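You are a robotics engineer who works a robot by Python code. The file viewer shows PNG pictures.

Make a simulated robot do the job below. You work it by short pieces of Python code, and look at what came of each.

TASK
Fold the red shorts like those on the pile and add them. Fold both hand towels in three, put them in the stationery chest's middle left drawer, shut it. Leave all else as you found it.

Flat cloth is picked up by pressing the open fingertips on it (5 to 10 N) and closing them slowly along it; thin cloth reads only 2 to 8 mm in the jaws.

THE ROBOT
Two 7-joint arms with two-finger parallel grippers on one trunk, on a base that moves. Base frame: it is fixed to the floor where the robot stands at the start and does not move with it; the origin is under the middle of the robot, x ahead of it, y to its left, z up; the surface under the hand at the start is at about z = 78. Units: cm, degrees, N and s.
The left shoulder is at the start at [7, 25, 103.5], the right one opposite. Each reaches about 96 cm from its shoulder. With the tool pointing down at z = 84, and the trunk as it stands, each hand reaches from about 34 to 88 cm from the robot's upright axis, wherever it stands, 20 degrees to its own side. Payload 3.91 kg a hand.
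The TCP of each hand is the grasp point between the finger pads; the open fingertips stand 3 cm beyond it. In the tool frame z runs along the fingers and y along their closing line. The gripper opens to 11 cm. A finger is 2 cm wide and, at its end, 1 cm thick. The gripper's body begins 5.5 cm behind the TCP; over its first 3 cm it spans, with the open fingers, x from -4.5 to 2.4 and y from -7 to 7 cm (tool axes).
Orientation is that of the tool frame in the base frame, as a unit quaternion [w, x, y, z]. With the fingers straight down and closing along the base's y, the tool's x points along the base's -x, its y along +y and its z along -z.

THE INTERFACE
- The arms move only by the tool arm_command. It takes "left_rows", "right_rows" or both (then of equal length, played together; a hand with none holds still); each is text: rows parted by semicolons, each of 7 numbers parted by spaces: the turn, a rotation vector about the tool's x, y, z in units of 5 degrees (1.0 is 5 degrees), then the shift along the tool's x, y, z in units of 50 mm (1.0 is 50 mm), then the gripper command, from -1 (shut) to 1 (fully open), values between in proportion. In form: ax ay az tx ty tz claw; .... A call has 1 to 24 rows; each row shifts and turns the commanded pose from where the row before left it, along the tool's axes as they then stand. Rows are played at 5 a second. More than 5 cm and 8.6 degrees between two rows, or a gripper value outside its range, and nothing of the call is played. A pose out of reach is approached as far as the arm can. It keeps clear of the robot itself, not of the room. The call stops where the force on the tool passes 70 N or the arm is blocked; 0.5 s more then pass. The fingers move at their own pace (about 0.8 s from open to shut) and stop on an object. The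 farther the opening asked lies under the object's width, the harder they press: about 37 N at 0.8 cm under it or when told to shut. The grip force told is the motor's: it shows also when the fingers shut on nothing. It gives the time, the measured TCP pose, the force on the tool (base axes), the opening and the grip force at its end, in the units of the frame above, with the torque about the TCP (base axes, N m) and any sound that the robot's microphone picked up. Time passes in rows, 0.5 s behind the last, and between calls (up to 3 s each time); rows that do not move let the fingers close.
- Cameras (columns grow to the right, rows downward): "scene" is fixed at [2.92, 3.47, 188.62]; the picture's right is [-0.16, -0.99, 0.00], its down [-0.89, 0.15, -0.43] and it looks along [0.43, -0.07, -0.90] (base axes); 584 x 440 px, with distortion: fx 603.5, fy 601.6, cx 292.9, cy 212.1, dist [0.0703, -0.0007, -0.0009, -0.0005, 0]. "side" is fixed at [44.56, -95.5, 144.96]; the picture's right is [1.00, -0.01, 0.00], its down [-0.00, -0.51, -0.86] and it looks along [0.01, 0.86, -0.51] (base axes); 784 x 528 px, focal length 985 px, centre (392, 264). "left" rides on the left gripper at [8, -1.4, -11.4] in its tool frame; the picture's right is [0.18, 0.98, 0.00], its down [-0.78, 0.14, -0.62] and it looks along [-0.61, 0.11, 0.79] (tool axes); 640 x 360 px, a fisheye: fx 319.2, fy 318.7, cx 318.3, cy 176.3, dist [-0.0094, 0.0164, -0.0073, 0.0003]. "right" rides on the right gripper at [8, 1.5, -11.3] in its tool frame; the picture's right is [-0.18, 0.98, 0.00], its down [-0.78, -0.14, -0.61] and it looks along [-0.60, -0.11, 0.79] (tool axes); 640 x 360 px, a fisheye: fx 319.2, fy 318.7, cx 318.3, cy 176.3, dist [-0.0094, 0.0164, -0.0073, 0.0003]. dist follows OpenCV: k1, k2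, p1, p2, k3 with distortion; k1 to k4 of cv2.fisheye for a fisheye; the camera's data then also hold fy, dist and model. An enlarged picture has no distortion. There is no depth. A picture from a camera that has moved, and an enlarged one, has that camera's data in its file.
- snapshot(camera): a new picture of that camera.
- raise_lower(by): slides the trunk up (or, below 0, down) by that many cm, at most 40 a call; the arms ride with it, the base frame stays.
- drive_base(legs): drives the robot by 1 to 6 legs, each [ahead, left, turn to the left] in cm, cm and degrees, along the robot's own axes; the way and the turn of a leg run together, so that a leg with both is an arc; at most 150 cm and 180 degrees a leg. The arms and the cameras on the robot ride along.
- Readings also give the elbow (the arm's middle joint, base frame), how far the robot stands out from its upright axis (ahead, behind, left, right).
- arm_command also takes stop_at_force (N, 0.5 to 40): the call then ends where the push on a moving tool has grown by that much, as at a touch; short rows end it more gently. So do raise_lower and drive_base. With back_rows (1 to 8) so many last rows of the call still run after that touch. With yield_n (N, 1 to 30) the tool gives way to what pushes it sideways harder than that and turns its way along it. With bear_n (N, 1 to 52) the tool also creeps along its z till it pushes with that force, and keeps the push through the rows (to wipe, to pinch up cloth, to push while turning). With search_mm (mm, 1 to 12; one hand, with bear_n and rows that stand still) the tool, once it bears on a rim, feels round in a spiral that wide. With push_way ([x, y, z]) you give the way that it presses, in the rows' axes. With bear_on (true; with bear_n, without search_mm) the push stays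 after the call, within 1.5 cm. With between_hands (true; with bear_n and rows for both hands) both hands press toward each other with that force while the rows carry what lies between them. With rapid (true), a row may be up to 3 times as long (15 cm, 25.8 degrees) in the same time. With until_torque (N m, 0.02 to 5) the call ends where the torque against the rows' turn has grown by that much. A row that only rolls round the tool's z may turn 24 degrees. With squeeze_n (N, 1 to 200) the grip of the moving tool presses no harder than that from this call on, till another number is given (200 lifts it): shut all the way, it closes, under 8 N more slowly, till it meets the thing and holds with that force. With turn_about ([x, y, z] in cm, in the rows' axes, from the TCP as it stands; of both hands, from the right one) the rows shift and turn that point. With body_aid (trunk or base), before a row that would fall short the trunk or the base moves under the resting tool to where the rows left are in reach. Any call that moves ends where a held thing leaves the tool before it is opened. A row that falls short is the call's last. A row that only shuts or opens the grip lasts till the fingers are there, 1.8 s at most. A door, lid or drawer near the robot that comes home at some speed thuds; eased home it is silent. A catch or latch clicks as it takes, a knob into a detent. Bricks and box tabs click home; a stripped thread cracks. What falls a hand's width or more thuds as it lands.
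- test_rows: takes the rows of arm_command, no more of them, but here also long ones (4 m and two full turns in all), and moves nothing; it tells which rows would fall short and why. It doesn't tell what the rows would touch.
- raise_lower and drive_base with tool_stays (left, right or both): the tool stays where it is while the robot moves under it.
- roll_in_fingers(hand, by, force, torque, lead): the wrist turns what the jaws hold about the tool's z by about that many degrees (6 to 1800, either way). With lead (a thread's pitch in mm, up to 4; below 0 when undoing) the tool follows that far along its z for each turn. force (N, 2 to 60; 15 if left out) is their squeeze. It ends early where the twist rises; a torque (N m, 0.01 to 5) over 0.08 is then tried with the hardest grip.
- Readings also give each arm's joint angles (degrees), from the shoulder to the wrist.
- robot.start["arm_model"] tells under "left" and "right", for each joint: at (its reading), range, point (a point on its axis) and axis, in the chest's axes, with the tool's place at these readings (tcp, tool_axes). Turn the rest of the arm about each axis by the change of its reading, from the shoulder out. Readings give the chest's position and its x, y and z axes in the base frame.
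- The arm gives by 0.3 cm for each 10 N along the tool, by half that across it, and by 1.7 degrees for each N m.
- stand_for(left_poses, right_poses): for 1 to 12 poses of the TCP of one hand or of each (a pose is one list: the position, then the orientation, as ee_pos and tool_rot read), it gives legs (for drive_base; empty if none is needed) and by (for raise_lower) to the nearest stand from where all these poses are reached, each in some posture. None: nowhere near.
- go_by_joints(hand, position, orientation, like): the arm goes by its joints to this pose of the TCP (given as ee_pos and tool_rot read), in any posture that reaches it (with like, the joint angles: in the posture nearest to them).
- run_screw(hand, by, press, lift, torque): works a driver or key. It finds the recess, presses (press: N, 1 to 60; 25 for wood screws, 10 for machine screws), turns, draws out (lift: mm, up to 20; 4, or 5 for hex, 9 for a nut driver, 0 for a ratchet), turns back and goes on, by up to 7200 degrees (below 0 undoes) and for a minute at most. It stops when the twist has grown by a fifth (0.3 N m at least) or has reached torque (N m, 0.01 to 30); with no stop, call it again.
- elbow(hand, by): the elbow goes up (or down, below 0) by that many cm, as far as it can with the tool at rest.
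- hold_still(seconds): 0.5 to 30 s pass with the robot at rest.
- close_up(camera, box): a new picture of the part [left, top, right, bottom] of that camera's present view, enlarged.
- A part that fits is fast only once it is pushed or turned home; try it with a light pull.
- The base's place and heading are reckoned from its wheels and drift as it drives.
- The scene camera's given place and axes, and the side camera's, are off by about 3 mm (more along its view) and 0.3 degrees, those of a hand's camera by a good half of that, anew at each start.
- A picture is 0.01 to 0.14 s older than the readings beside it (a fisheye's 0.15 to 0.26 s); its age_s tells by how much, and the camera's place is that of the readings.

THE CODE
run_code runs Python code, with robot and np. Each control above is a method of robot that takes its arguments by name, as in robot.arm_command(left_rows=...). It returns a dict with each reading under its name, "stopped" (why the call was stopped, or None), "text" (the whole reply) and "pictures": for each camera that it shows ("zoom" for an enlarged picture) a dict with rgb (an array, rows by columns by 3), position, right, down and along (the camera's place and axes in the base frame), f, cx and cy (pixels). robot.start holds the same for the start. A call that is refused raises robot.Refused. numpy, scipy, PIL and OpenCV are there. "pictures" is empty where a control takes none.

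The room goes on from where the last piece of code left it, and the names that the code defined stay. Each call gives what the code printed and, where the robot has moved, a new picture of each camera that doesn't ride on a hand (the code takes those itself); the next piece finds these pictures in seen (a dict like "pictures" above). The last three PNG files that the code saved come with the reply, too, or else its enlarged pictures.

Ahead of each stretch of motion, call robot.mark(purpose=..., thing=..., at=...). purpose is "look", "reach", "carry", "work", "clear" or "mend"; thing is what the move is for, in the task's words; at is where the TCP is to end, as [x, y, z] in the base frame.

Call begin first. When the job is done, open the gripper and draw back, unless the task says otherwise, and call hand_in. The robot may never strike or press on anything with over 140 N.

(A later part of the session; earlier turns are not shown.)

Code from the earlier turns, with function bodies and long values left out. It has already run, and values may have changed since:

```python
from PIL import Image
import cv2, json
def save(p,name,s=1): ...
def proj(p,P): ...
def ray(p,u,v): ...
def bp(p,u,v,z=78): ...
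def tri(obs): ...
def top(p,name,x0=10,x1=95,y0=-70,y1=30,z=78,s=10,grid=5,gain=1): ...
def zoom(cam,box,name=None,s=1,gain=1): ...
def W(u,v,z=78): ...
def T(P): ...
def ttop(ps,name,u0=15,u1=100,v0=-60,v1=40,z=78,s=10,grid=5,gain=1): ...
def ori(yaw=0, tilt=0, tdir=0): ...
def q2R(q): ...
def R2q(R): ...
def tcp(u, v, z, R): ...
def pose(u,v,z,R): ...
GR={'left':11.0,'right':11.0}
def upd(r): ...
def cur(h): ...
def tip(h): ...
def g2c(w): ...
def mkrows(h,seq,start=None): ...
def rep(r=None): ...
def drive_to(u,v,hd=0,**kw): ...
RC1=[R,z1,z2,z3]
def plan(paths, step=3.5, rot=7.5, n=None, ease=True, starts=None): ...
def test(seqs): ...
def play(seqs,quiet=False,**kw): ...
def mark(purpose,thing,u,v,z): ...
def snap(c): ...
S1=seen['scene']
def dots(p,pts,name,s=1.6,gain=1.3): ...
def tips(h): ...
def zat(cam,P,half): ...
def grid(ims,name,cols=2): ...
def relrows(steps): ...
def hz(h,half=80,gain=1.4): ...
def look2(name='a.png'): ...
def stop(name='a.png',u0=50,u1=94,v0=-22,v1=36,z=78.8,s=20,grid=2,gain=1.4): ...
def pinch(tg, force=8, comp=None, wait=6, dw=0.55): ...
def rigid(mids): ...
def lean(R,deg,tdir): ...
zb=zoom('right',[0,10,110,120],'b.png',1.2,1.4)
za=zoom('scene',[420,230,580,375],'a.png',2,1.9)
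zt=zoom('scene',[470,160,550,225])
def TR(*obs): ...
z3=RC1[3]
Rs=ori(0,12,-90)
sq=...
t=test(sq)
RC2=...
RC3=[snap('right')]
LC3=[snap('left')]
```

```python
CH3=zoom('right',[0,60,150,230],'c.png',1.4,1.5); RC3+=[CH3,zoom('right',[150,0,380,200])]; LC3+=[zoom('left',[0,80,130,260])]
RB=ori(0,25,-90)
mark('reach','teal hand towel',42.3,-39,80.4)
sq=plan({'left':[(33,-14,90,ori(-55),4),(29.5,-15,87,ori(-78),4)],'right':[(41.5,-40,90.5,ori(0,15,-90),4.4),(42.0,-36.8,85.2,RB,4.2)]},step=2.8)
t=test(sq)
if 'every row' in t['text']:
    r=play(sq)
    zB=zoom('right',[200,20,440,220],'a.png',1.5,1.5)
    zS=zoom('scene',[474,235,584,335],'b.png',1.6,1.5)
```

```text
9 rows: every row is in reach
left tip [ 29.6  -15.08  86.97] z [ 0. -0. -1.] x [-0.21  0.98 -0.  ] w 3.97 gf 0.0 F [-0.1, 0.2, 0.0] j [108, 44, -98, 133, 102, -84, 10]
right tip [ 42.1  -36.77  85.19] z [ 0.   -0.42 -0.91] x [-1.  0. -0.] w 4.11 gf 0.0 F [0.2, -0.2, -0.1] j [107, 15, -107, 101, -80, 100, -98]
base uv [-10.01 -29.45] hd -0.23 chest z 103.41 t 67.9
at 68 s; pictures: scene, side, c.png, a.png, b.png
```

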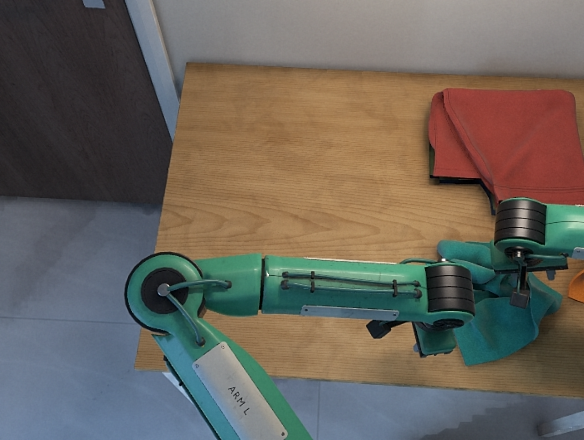

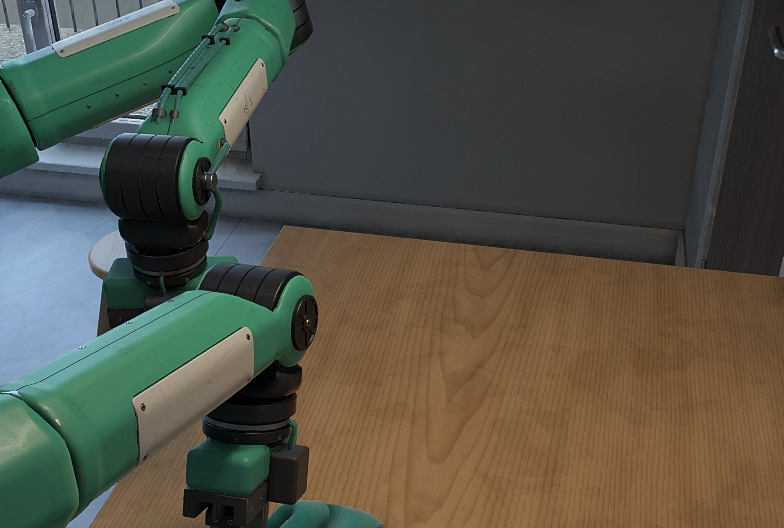

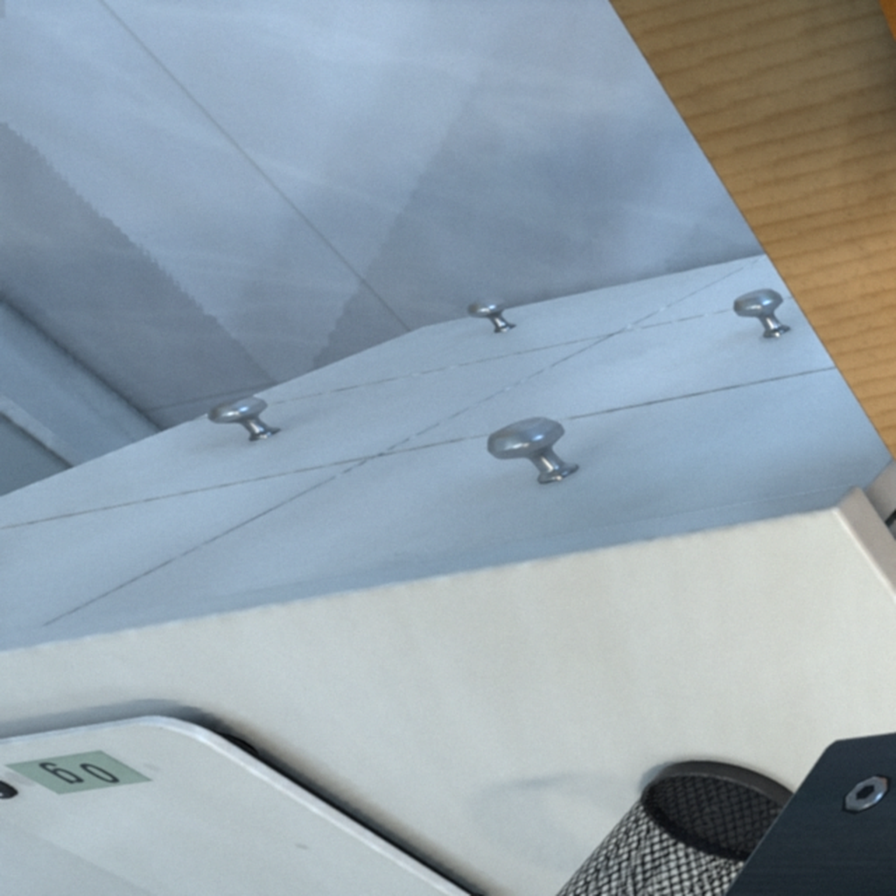

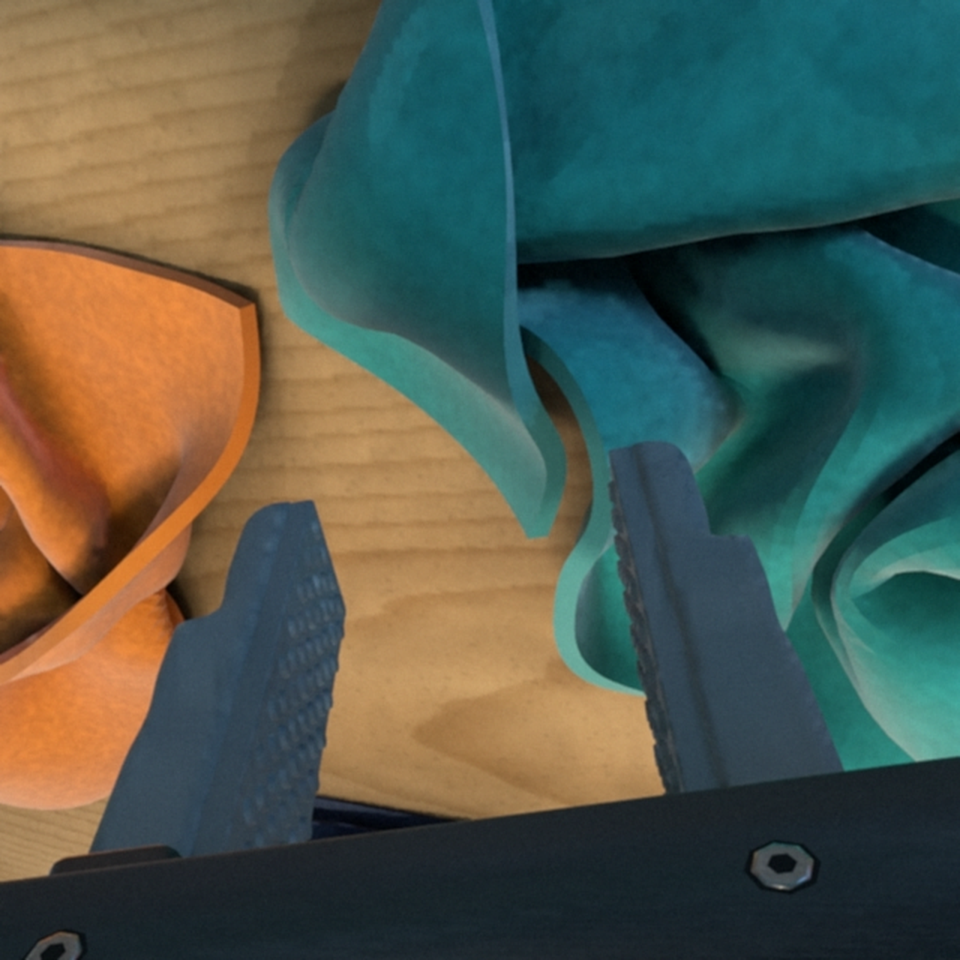

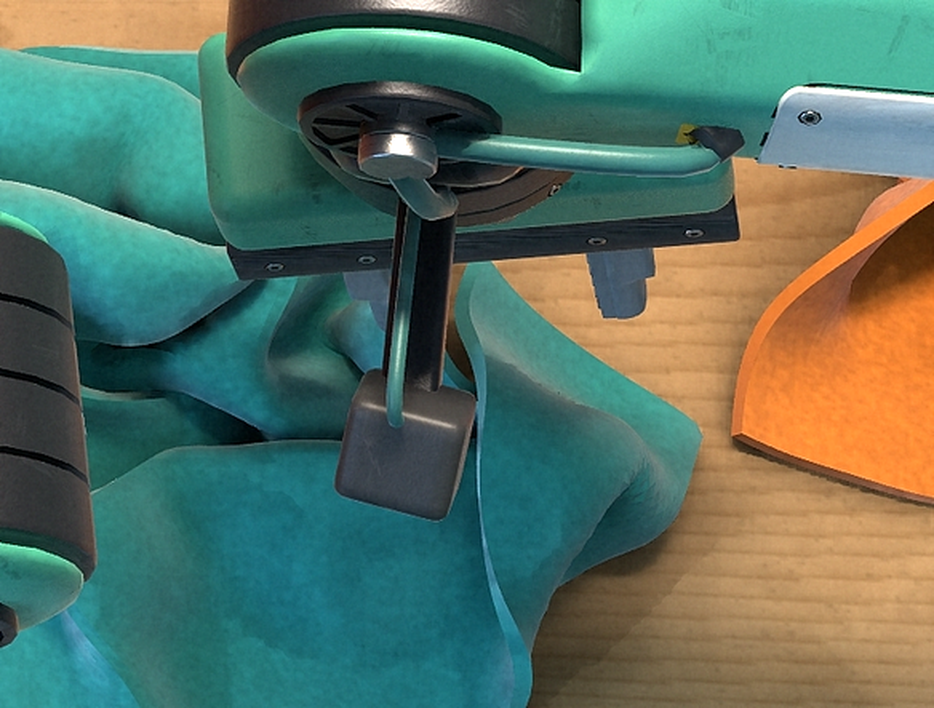

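```python
q=RC3[0]
print('B'); TR((zB,538,537,1.5),(q,700,136,1.6)); TR((zB,538,537,1.5),(za,770,253,2),(q,700,136,1.6))
print('P'); TR((zB,288,318,1.5),(q,584,80,1.6))
print('orange F'); TR((zB,250,302,1.5),(q,565,83,1.6)); TR((zB,250,302,1.5),(za,992,408,2))
def epi(p1,pts,s1,p2,s2,name,zs=(78,79,80,81,82,83,84),gain=1.5):
    im=dots(p2,[],None,s2,gain)
    for a,b in pts:
        for z in zs:
            u,v=proj(p2,bp(p1,a/s1,b/s1,z)); c=(int(u*s2),int(v*s2)); cv2.circle(im,c,2,(255,255,0),-1); cv2.putText(im,str(z)[-1:] if z==int(z) else '',(c[0]+2,c[1]-3),0,.4,(255,0,0),1,cv2.LINE_AA)
    Image.fromarray(im).save(name)
epi(zB,[(512,200),(520,330),(560,450),(600,470),(570,390)],1.5,RC2[3],1.7,'a.png')
for a,b in [(512,200),(520,330),(560,450),(600,470),(570,390)]: print([np.round(T(bp(zB,a/1.5,b/1.5,z))[:2],1).tolist() for z in(79,80,81,82,83)])
```

```text
B
[ 44.05 -37.59  81.47] [0.14 0.14]
[ 43.91 -37.68  81.67] [0.25 0.19 0.09]
P
[ 40.76 -43.84  78.73] [0.23 0.23]
orange F
[ 40.71 -44.99  78.38] [0.06 0.06]
[ 41.08 -46.12  76.93] [0.18 0.18]
[[39.0, -38.3], [38.7, -37.8], [38.5, -37.3], [38.2, -36.8], [37.9, -36.4]]
[[41.3, -38.5], [40.9, -38.0], [40.5, -37.5], [40.1, -37.0], [39.7, -36.5]]
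[[43.7, -38.0], [43.2, -37.6], [42.7, -37.1], [42.2, -36.7], [41.6, -36.2]]
[[44.1, -37.3], [43.6, -36.8], [43.0, -36.4], [42.5, -36.0], [42.0, -35.6]]
[[42.5, -37.7], [42.0, -37.2], [41.6, -36.8], [41.1, -36.3], [40.7, -35.9]]
at 68 s; pictures: a.png
```

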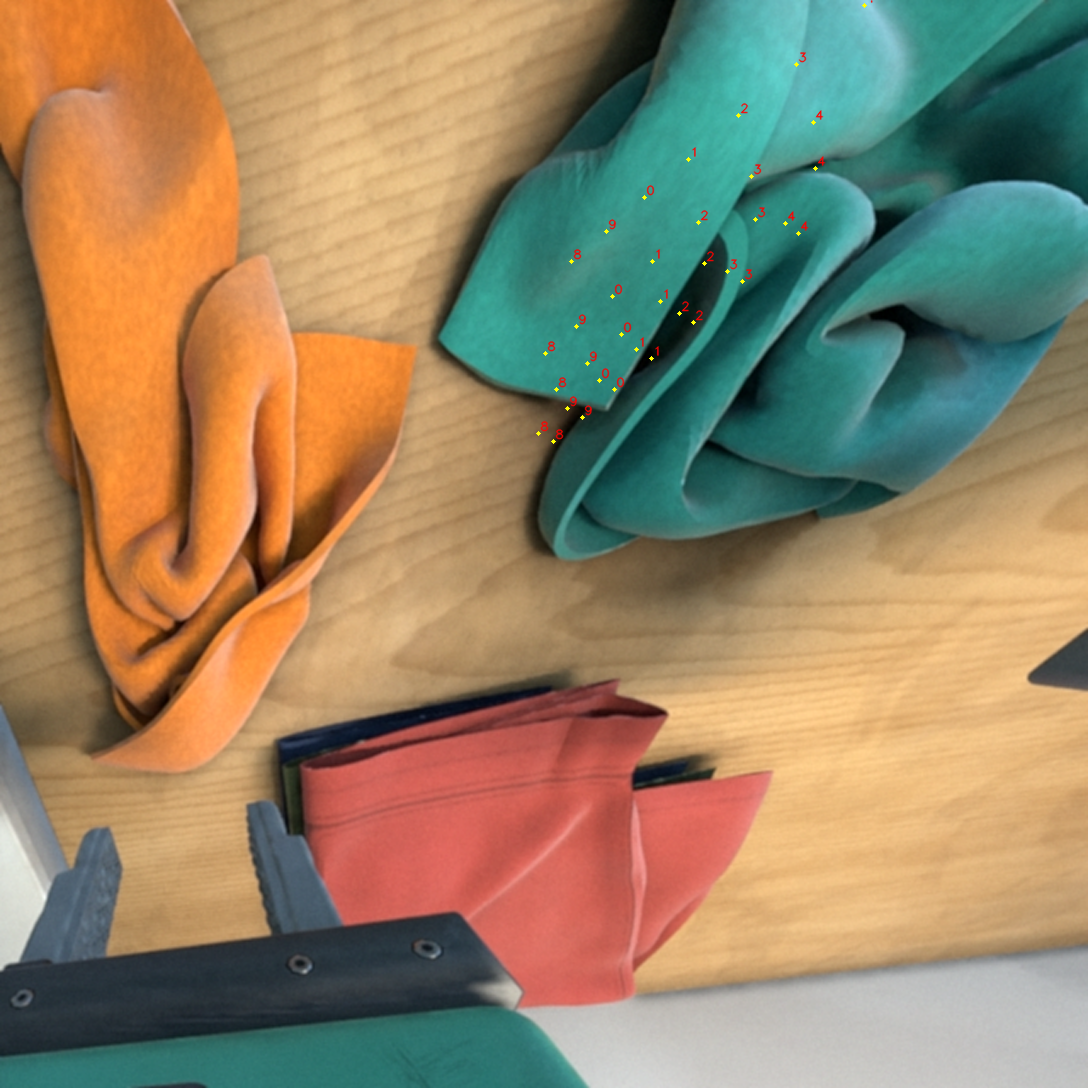

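```python
sq=plan({'right':[(42.8,-38.5,83.5,RB,4.1),(42.8,-38.8,81.9,RB,4.1),(42.4,-40.2,80.8,RB,4.1),(42.0,-40.2,80.3,RB,2.2),(42.0,-39.7,80.2,RB,1.3)]},step=.8)
sq['right']+=[(sq['right'][-1][0],RB,0)]*2
r=play(sq)
zB2=zoom('right',[200,20,440,220],'a.png',1.5,1.5)
zS=zoom('scene',[474,235,584,335],'b.png',1.6,1.5)
```

```text
left tip [ 29.6  -15.09  86.97] z [ 0. -0. -1.] x [-0.21  0.98 -0.  ] w 3.97 gf 0.0 F [0.1, 0.2, 0.1] j [108, 44, -98, 133, 102, -84, 10]
right tip [ 41.93 -39.82  80.15] z [-0.   -0.42 -0.91] x [-1.   -0.01  0.  ] w 0.0 gf 28.8 F [0.3, -0.3, 0.0] j [103, 18, -110, 104, -85, 97, -98]
base uv [-10.01 -29.45] hd -0.23 chest z 103.41 t 70.9
at 71 s; pictures: scene, side, a.png, b.png
```

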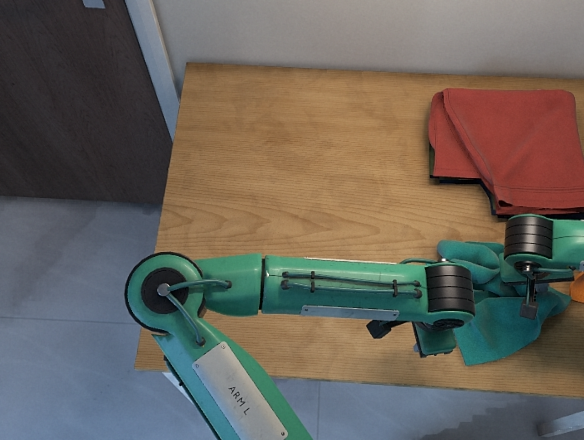

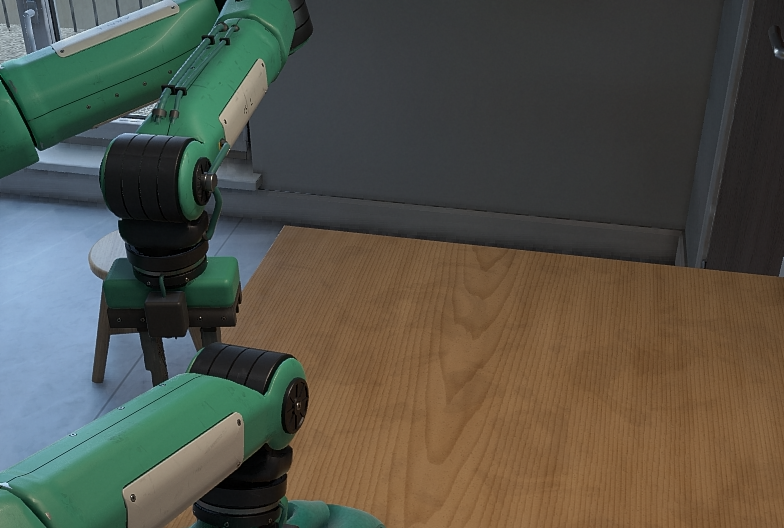

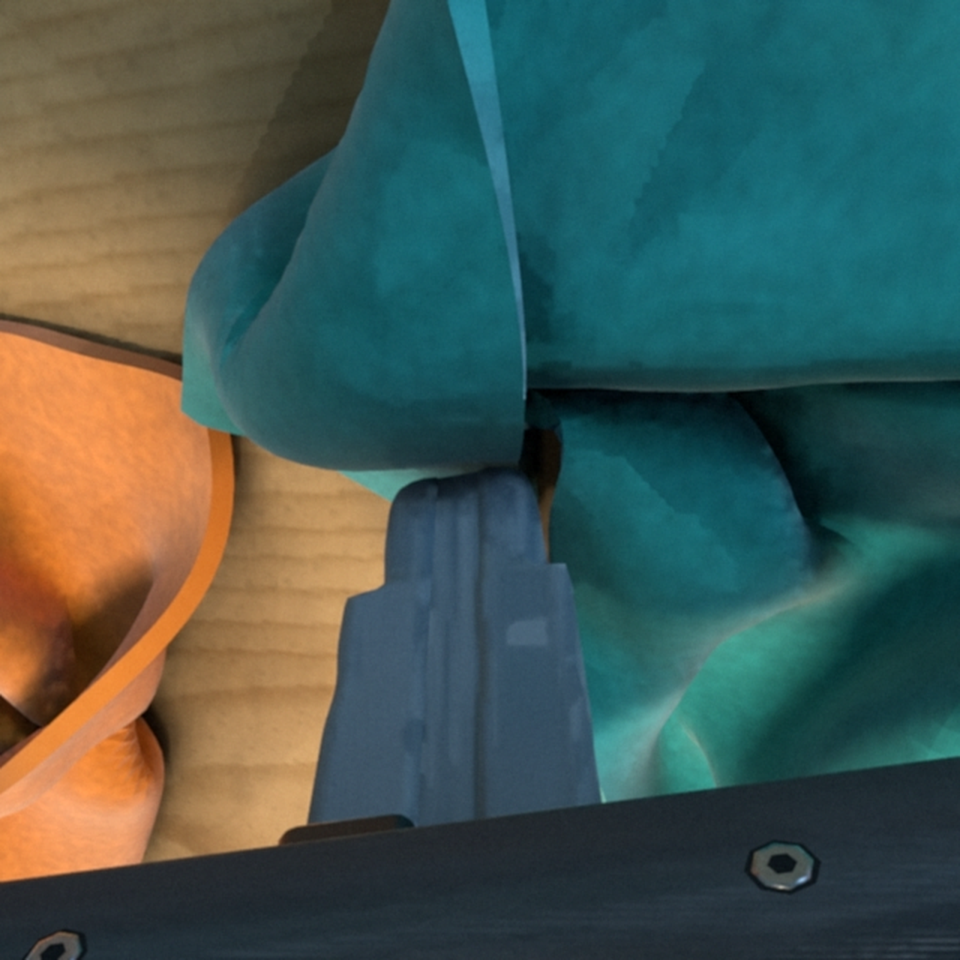

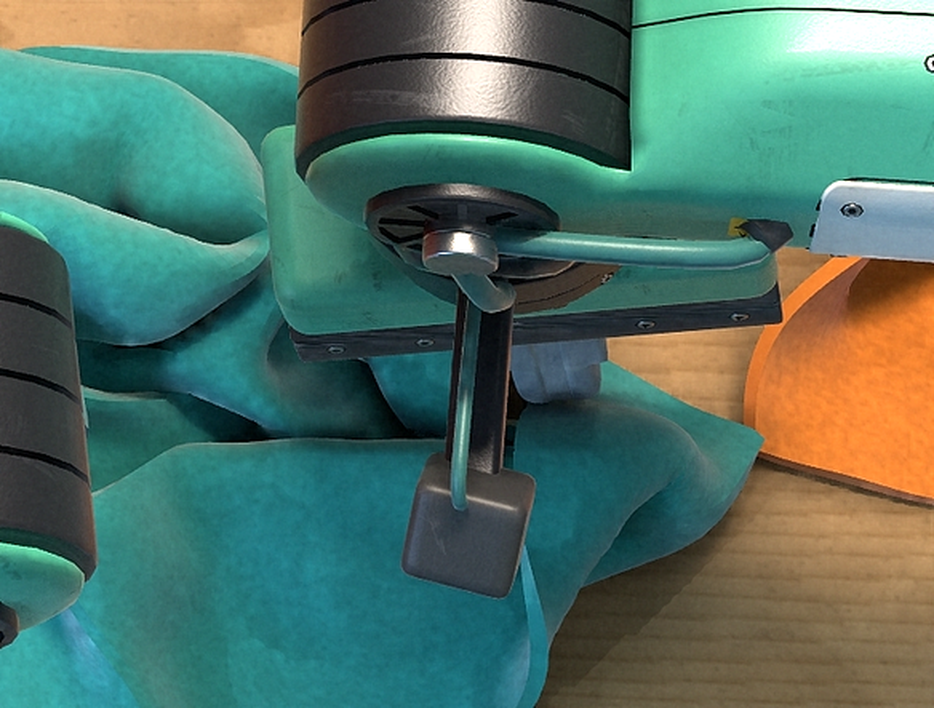

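```python
mark('mend','teal hand towel',42,-40,84)
sq=plan({'right':[(42.3,-39.6,82.5,ori(0,15,-90),1.5),(42.3,-39.8,84.5,ori(0),5)]},step=1.5)
r=play(sq)
zB2=zoom('right',[200,20,440,220],'a.png',1.5,1.5)
zL=zoom('left',[200,20,520,260],'b.png',1.5,1.5)
```

```text
left tip [ 29.6  -15.09  86.87] z [ 0. -0. -1.] x [-0.21  0.98 -0.  ] w 3.97 gf 0.1 F [0.0, 0.4, 0.1] j [107, 44, -98, 133, 101, -84, 10]
right tip [ 42.33 -39.85  84.64] z [ 0.01 -0.   -1.  ] x [-1.    0.01 -0.01] w 5.01 gf 0.2 F [-0.1, 0.1, 0.1] j [103, 33, -100, 110, -82, 84, -104]
base uv [-10.01 -29.45] hd -0.23 chest z 103.51 t 72.3
at 72 s; pictures: scene, side, a.png, b.png
```

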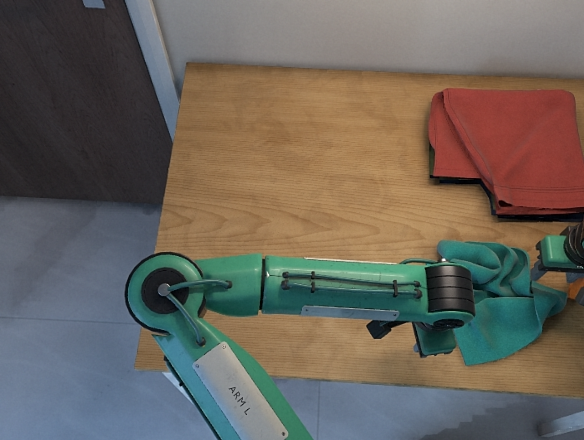

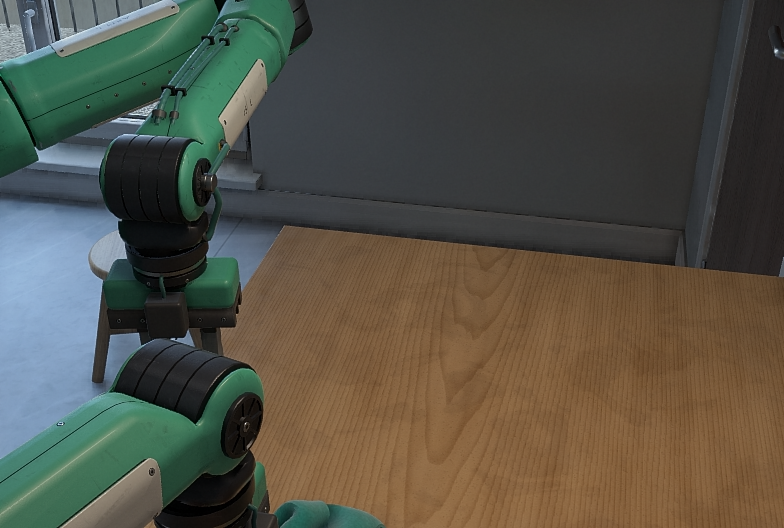

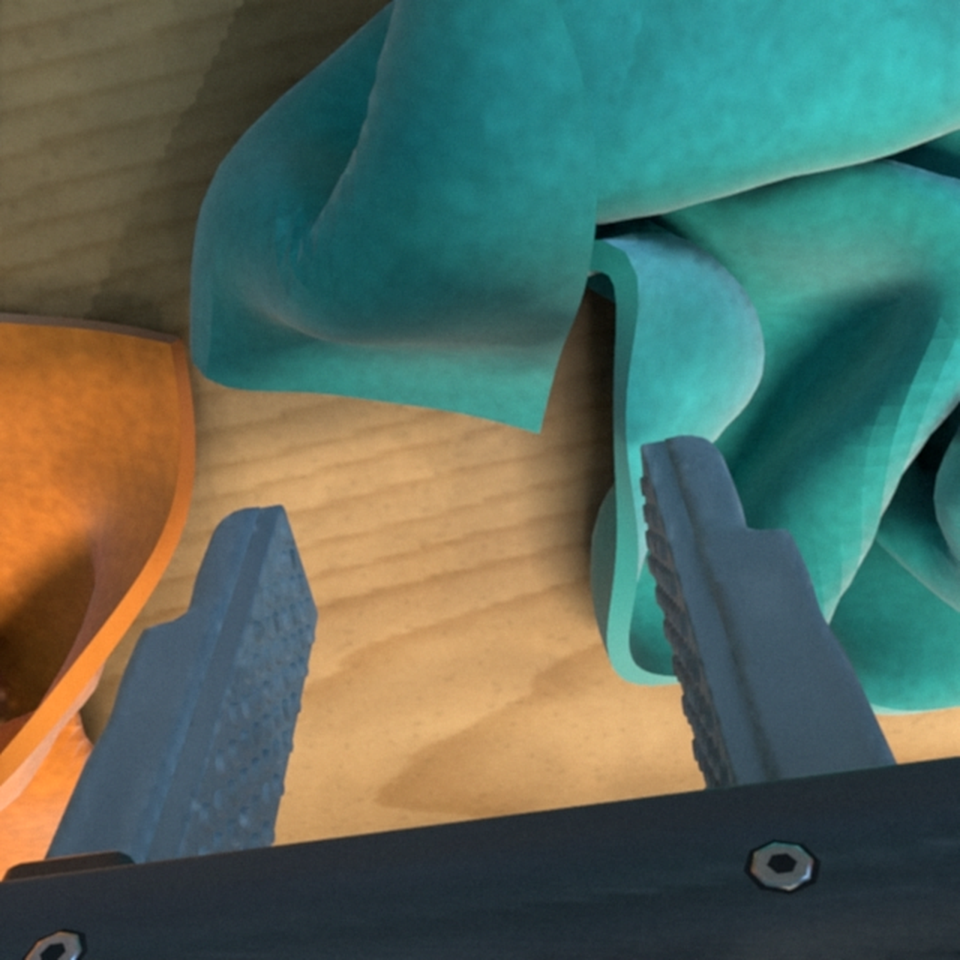

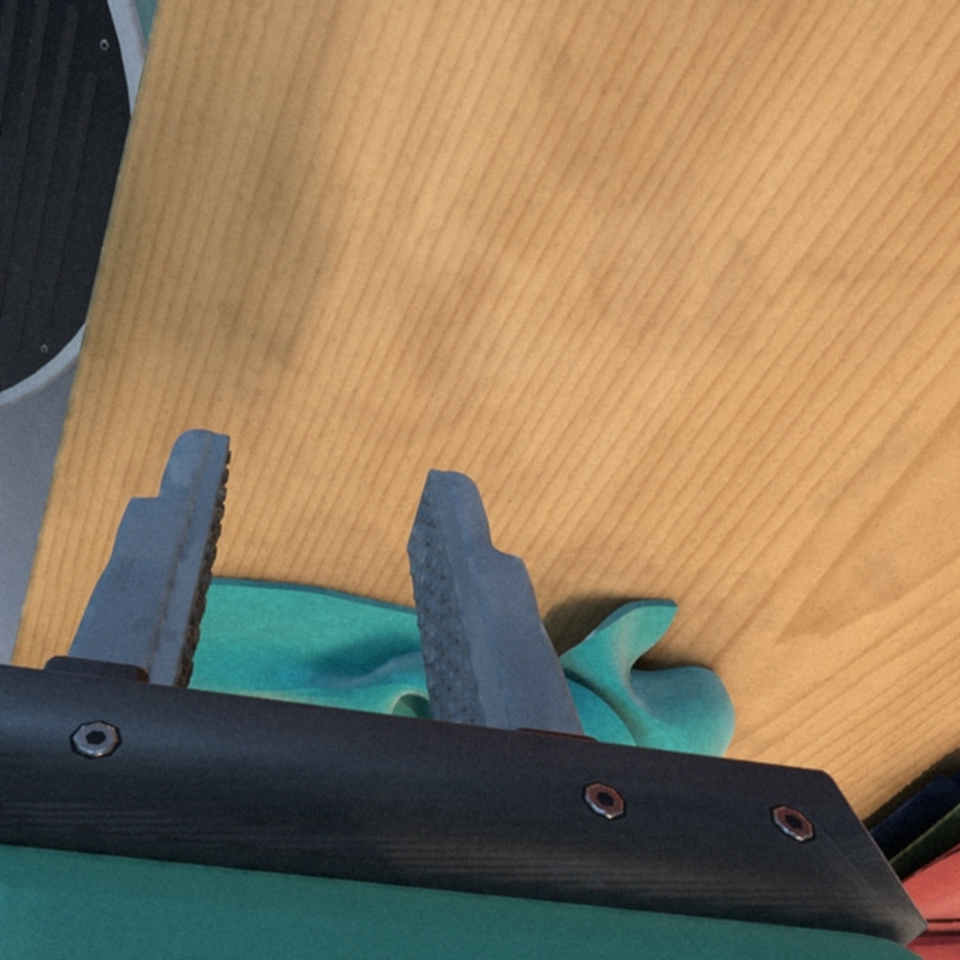

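```python
zS=zoom('scene',[494,250,584,320],'b.png',1.6,1.5)
for nm,(a,b) in dict(B=(540,433),e1=(400,403),e2=(300,392),P=(205,375),rim=(585,290),rim2=(597,200),hump=(450,345),wave=(615,400),wave0=(600,272),waveb=(612,300)).items(): print(nm,[np.round(T(bp(zB2,a/1.5,b/1.5,z))[:2],1).tolist() for z in(78.3,79,80,81,82)])
epi(zB2,[(540,433),(300,392),(600,272)],1.5,zS,1.8,'b.png')
```

```text
B [[43.6, -38.7], [43.3, -38.7], [42.9, -38.7], [42.4, -38.7], [42.0, -38.6]]
e1 [[42.5, -41.3], [42.3, -41.2], [41.9, -41.1], [41.5, -40.9], [41.1, -40.8]]
e2 [[42.0, -43.2], [41.7, -43.0], [41.3, -42.8], [41.0, -42.5], [40.6, -42.3]]
P [[41.3, -44.9], [41.1, -44.6], [40.7, -44.3], [40.4, -44.0], [40.0, -43.7]]
rim [[41.0, -37.5], [40.8, -37.5], [40.5, -37.6], [40.2, -37.6], [39.8, -37.6]]
rim2 [[39.6, -37.1], [39.4, -37.2], [39.1, -37.2], [38.9, -37.3], [38.6, -37.3]]
hump [[41.6, -40.1], [41.3, -40.1], [41.0, -40.0], [40.6, -39.9], [40.3, -39.8]]
wave [[43.2, -37.2], [42.9, -37.2], [42.5, -37.3], [42.1, -37.3], [41.6, -37.4]]
wave0 [[40.8, -37.2], [40.6, -37.2], [40.2, -37.3], [39.9, -37.3], [39.6, -37.4]]
waveb [[41.3, -37.0], [41.1, -37.1], [40.7, -37.1], [40.4, -37.2], [40.1, -37.3]]
at 72 s; pictures: b.png
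```

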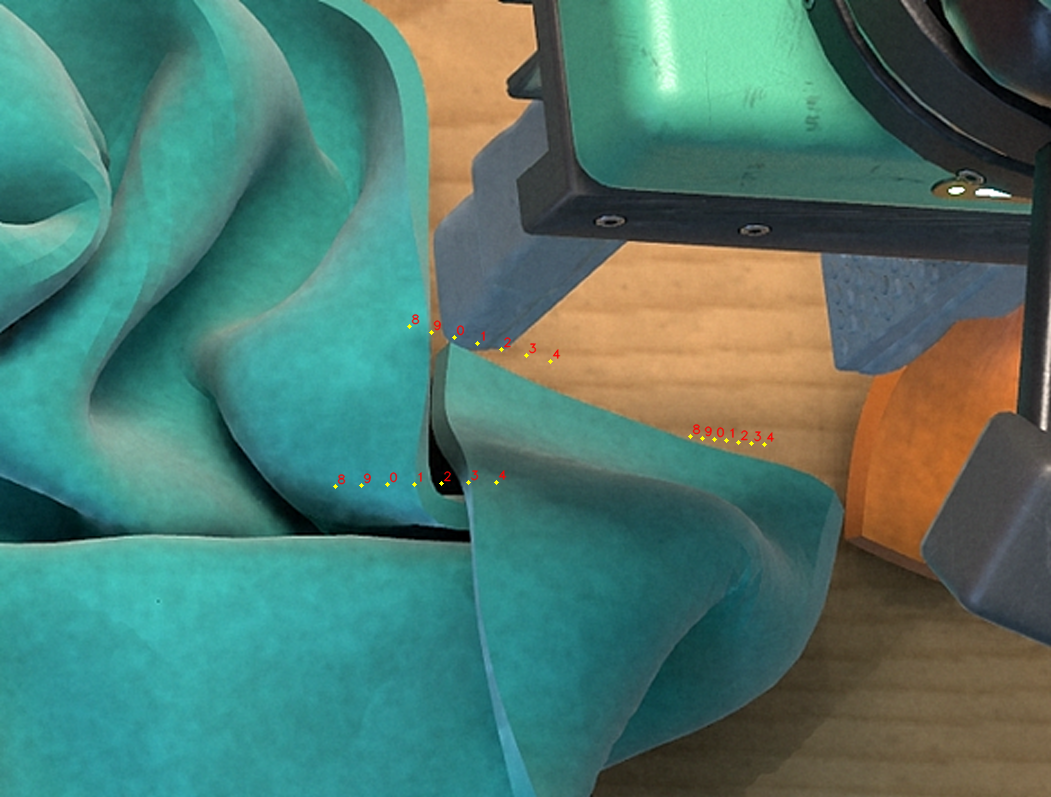

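```python
RB=ori(-10)
sq=plan({'right':[(41.8,-40.3,82.5,RB,4.4),(41.75,-40.3,80.2,RB,4.4)]},step=1.4)
def pinch_after(sq,force=7,comp=None,wait=5,dw=.5):
    rows={}; w0=max(q[-1][2] for q in sq.values()); nc=int(np.ceil((w0-1.3)/dw))
    for h,q in sq.items():
        w=q[-1][2]; c=(comp or {}).get(h,0); ws=np.linspace(w,1.3,nc+1)
        st=[(0,0,0,w)]*wait+[(0,c*(ws[i]-ws[i+1]),0,ws[i+1]) for i in range(nc)]+[(0,0,0,0),(0,0,0,0)]
        rows[h+'_rows']=mkrows(h,q)+'; '+relrows(st); GR[h]=0
    r=upd(robot.arm_command(**rows,bear_n=force)); rep(r); return r
play(sq,quiet=True)
r=pinch({'right':(41.75,-40.3,79.0,RB,4.4)},force=7,wait=5,dw=.5)
zB2=zoom('right',[200,20,440,220],'a.png',1.5,1.5)
zS=zoom('scene',[494,250,584,320],'b.png',1.6,1.5)
```

```text
left tip [ 29.58 -15.09  86.89] z [ 0. -0. -1.] x [-0.21  0.98 -0.  ] w 3.97 gf 0.1 F [0.0, 0.3, 0.2] j [107, 44, -98, 133, 101, -84, 10]
right tip [ 41.79 -40.32  78.31] z [ 0.  0. -1.] x [-0.98  0.17 -0.  ] w 0.73 gf 13.3 F [-0.6, -0.4, 7.0] j [97, 34, -103, 111, -88, 79, -94]
base uv [-10.01 -29.45] hd -0.23 chest z 103.51 t 83.7
at 84 s; pictures: scene, side, a.png, b.png
```

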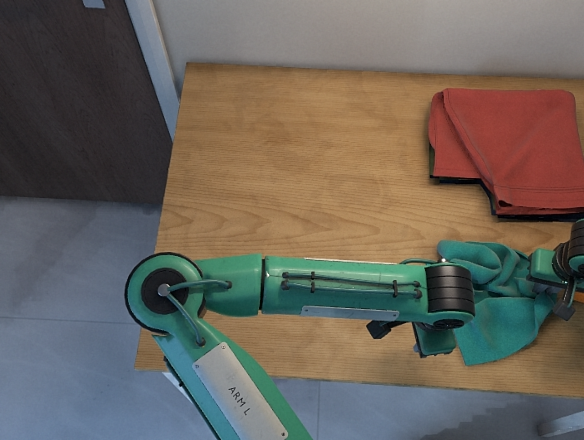

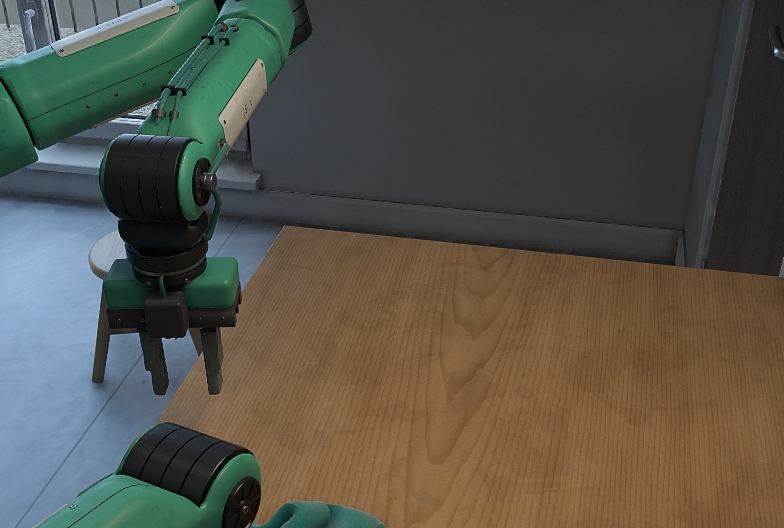

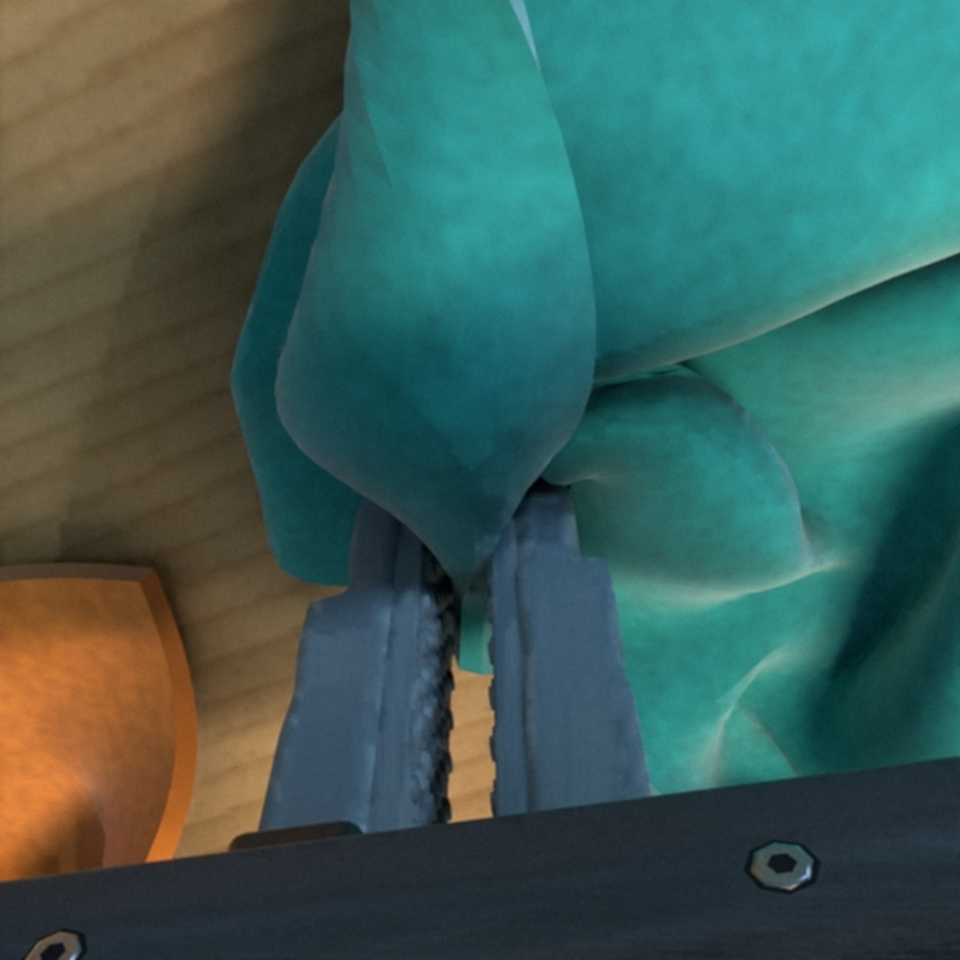

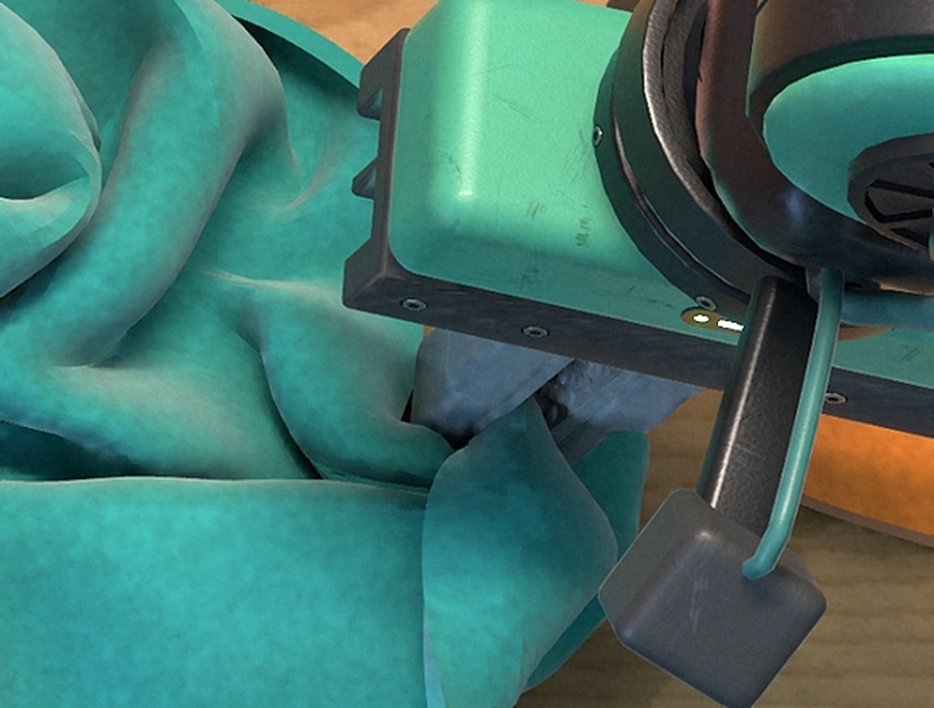

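```python
mark('reach','teal hand towel',29.4,-26.8,78.4)
RA=ori(-76)
sq=plan({'left':[(29.5,-17,86,RA,4),(29.4,-23.5,83.5,RA,4),(29.35,-26.6,81,RA,4)],'right':[(41.5,-41,82.5,ori(-15),0),(39.5,-45,86.5,ori(-38),0),(37,-47,87,ori(-60),0)]},step=2.2)
t=test(sq)
if 'every row' in t['text']:
    r=play(sq)
    zR=zoom('right',[140,0,500,260],'a.png',1.5,1.5)
    zL=zoom('left',[200,20,440,220],'b.png',1.5,1.5)
```

```text
10 rows: every row is in reach
left tip [ 29.36 -26.5   81.07] z [-0. -0. -1.] x [-0.24  0.97  0.  ] w 3.97 gf 0.1 F [0.4, 0.5, 0.3] j [101, 24, -101, 126, 94, -79, 25]
right tip [ 36.89 -46.91  86.74] z [-0.  0. -1.] x [-0.5   0.87  0.  ] w 0.46 gf 36.2 F [0.1, 0.0, -0.2] j [107, 46, -101, 122, -79, 85, -45]
base uv [-10.01 -29.45] hd -0.23 chest z 103.43 t 86.9
at 87 s; pictures: scene, side, a.png, b.png
```

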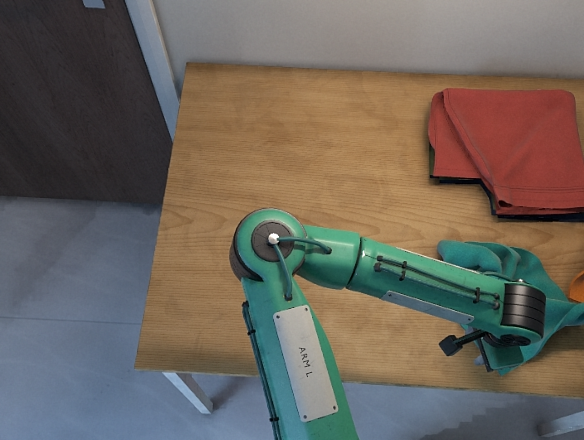

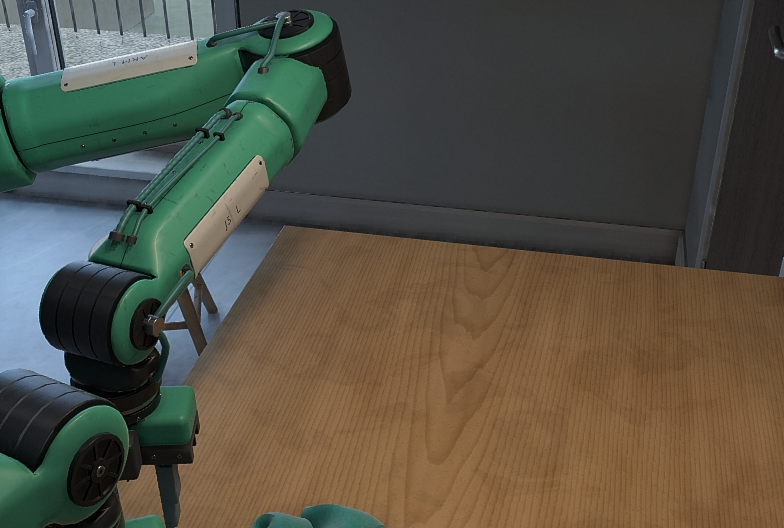

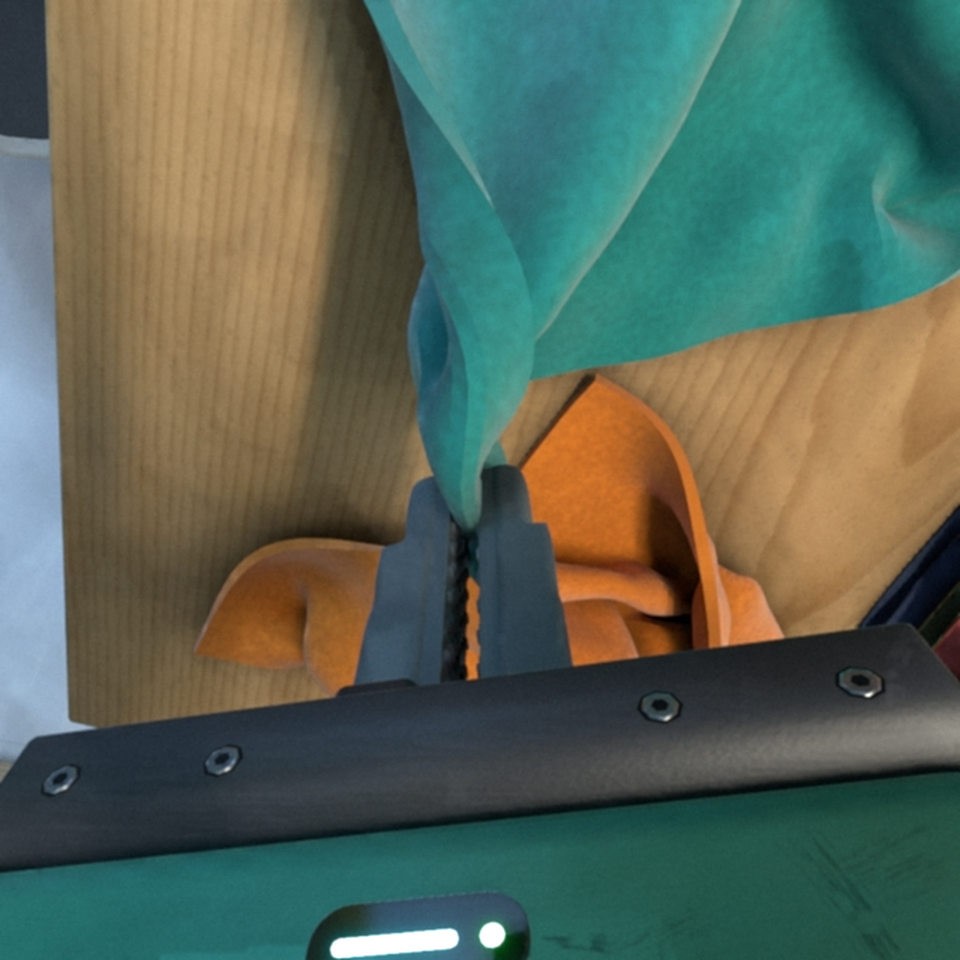

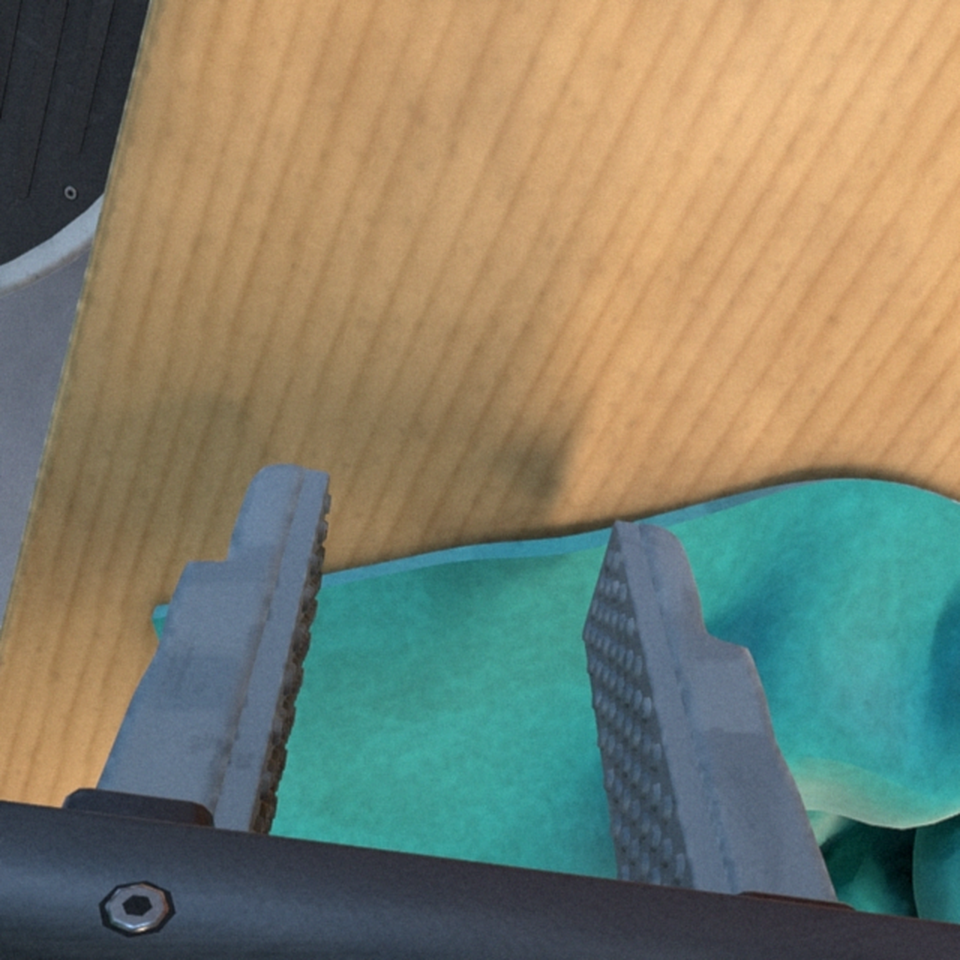

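```python
for a,b in [(153,615),(330,583),(600,545),(800,486)]: print(np.round(T(bp(zL,a/1.5,b/1.5,78.4)),2))
stop('a.png',20,56,-52,-16,78.4,26)
```

```text
[ 25.18 -31.51  78.4 ]
[ 27.9  -29.55  78.4 ]
[ 31.93 -26.91  78.4 ]
[ 34.45 -24.55  78.4 ]
at 87 s; pictures: a.png
```

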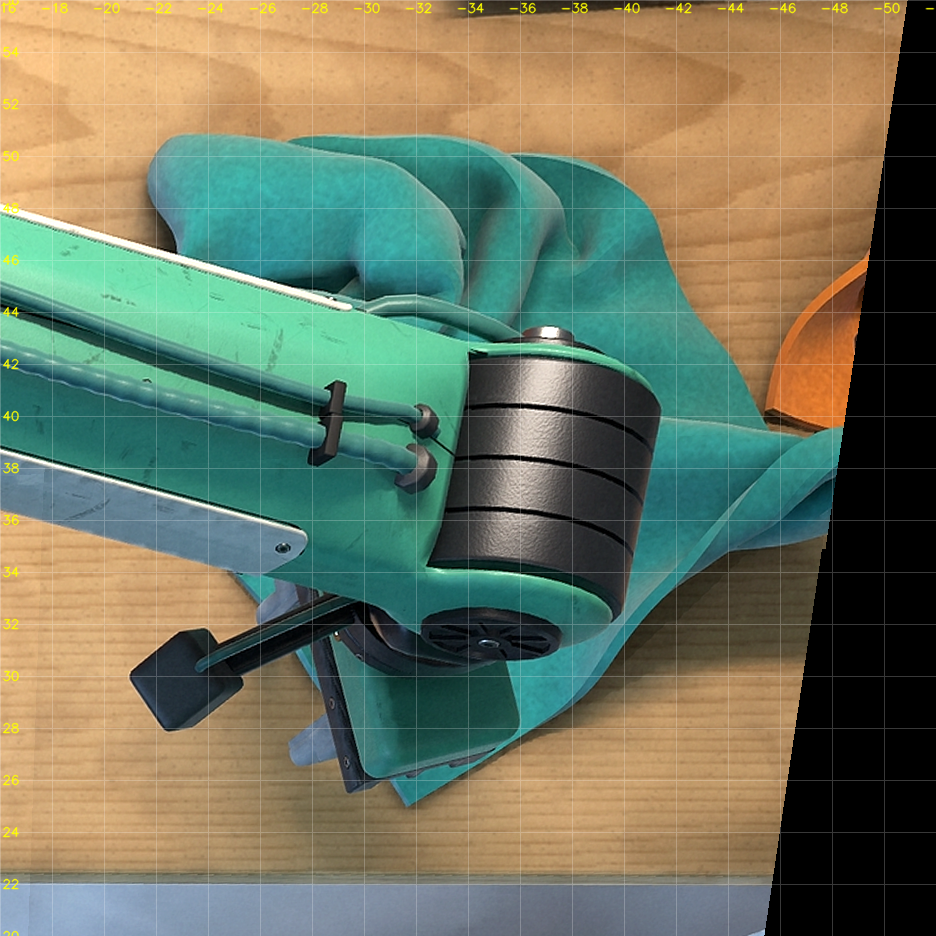

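```python
RA=ori(-55)
sq=plan({'left':[(28.5,-30.3,80.8,ori(-59),4),(28.2,-31.35,79.6,RA,4)],'right':[(36.9,-46.9,86.7,ori(-58,16,125),0),(36.9,-46.9,86.7,ori(-58,20,125),0)]},step=1.8,rot=6)
t=test(sq)
if 'every row' in t['text']:
    play(sq,quiet=True)
    r=pinch({'left':(28.2,-31.35,78.8,RA,4)},force=7,wait=3,dw=.5)
    zL=zoom('left',[200,20,440,220],'b.png',1.5,1.5)
```

```text
5 rows: every row is in reach
left tip [ 28.2  -31.28  78.15] z [ 0.01 -0.   -1.  ] x [-0.57  0.82 -0.01] w 0.56 gf 6.6 F [-0.2, 0.5, 7.3] j [99, 15, -103, 122, 91, -76, 51]
right tip [ 36.89 -47.02  86.75] z [-0.19  0.28 -0.94] x [-0.5   0.8   0.34] w 0.46 gf 36.8 F [-0.4, 0.2, -0.5] j [101, 53, -97, 116, -66, 80, -61]
base uv [-10.01 -29.45] hd -0.23 chest z 103.53 t 97.4
at 97 s; pictures: scene, side, b.png
```

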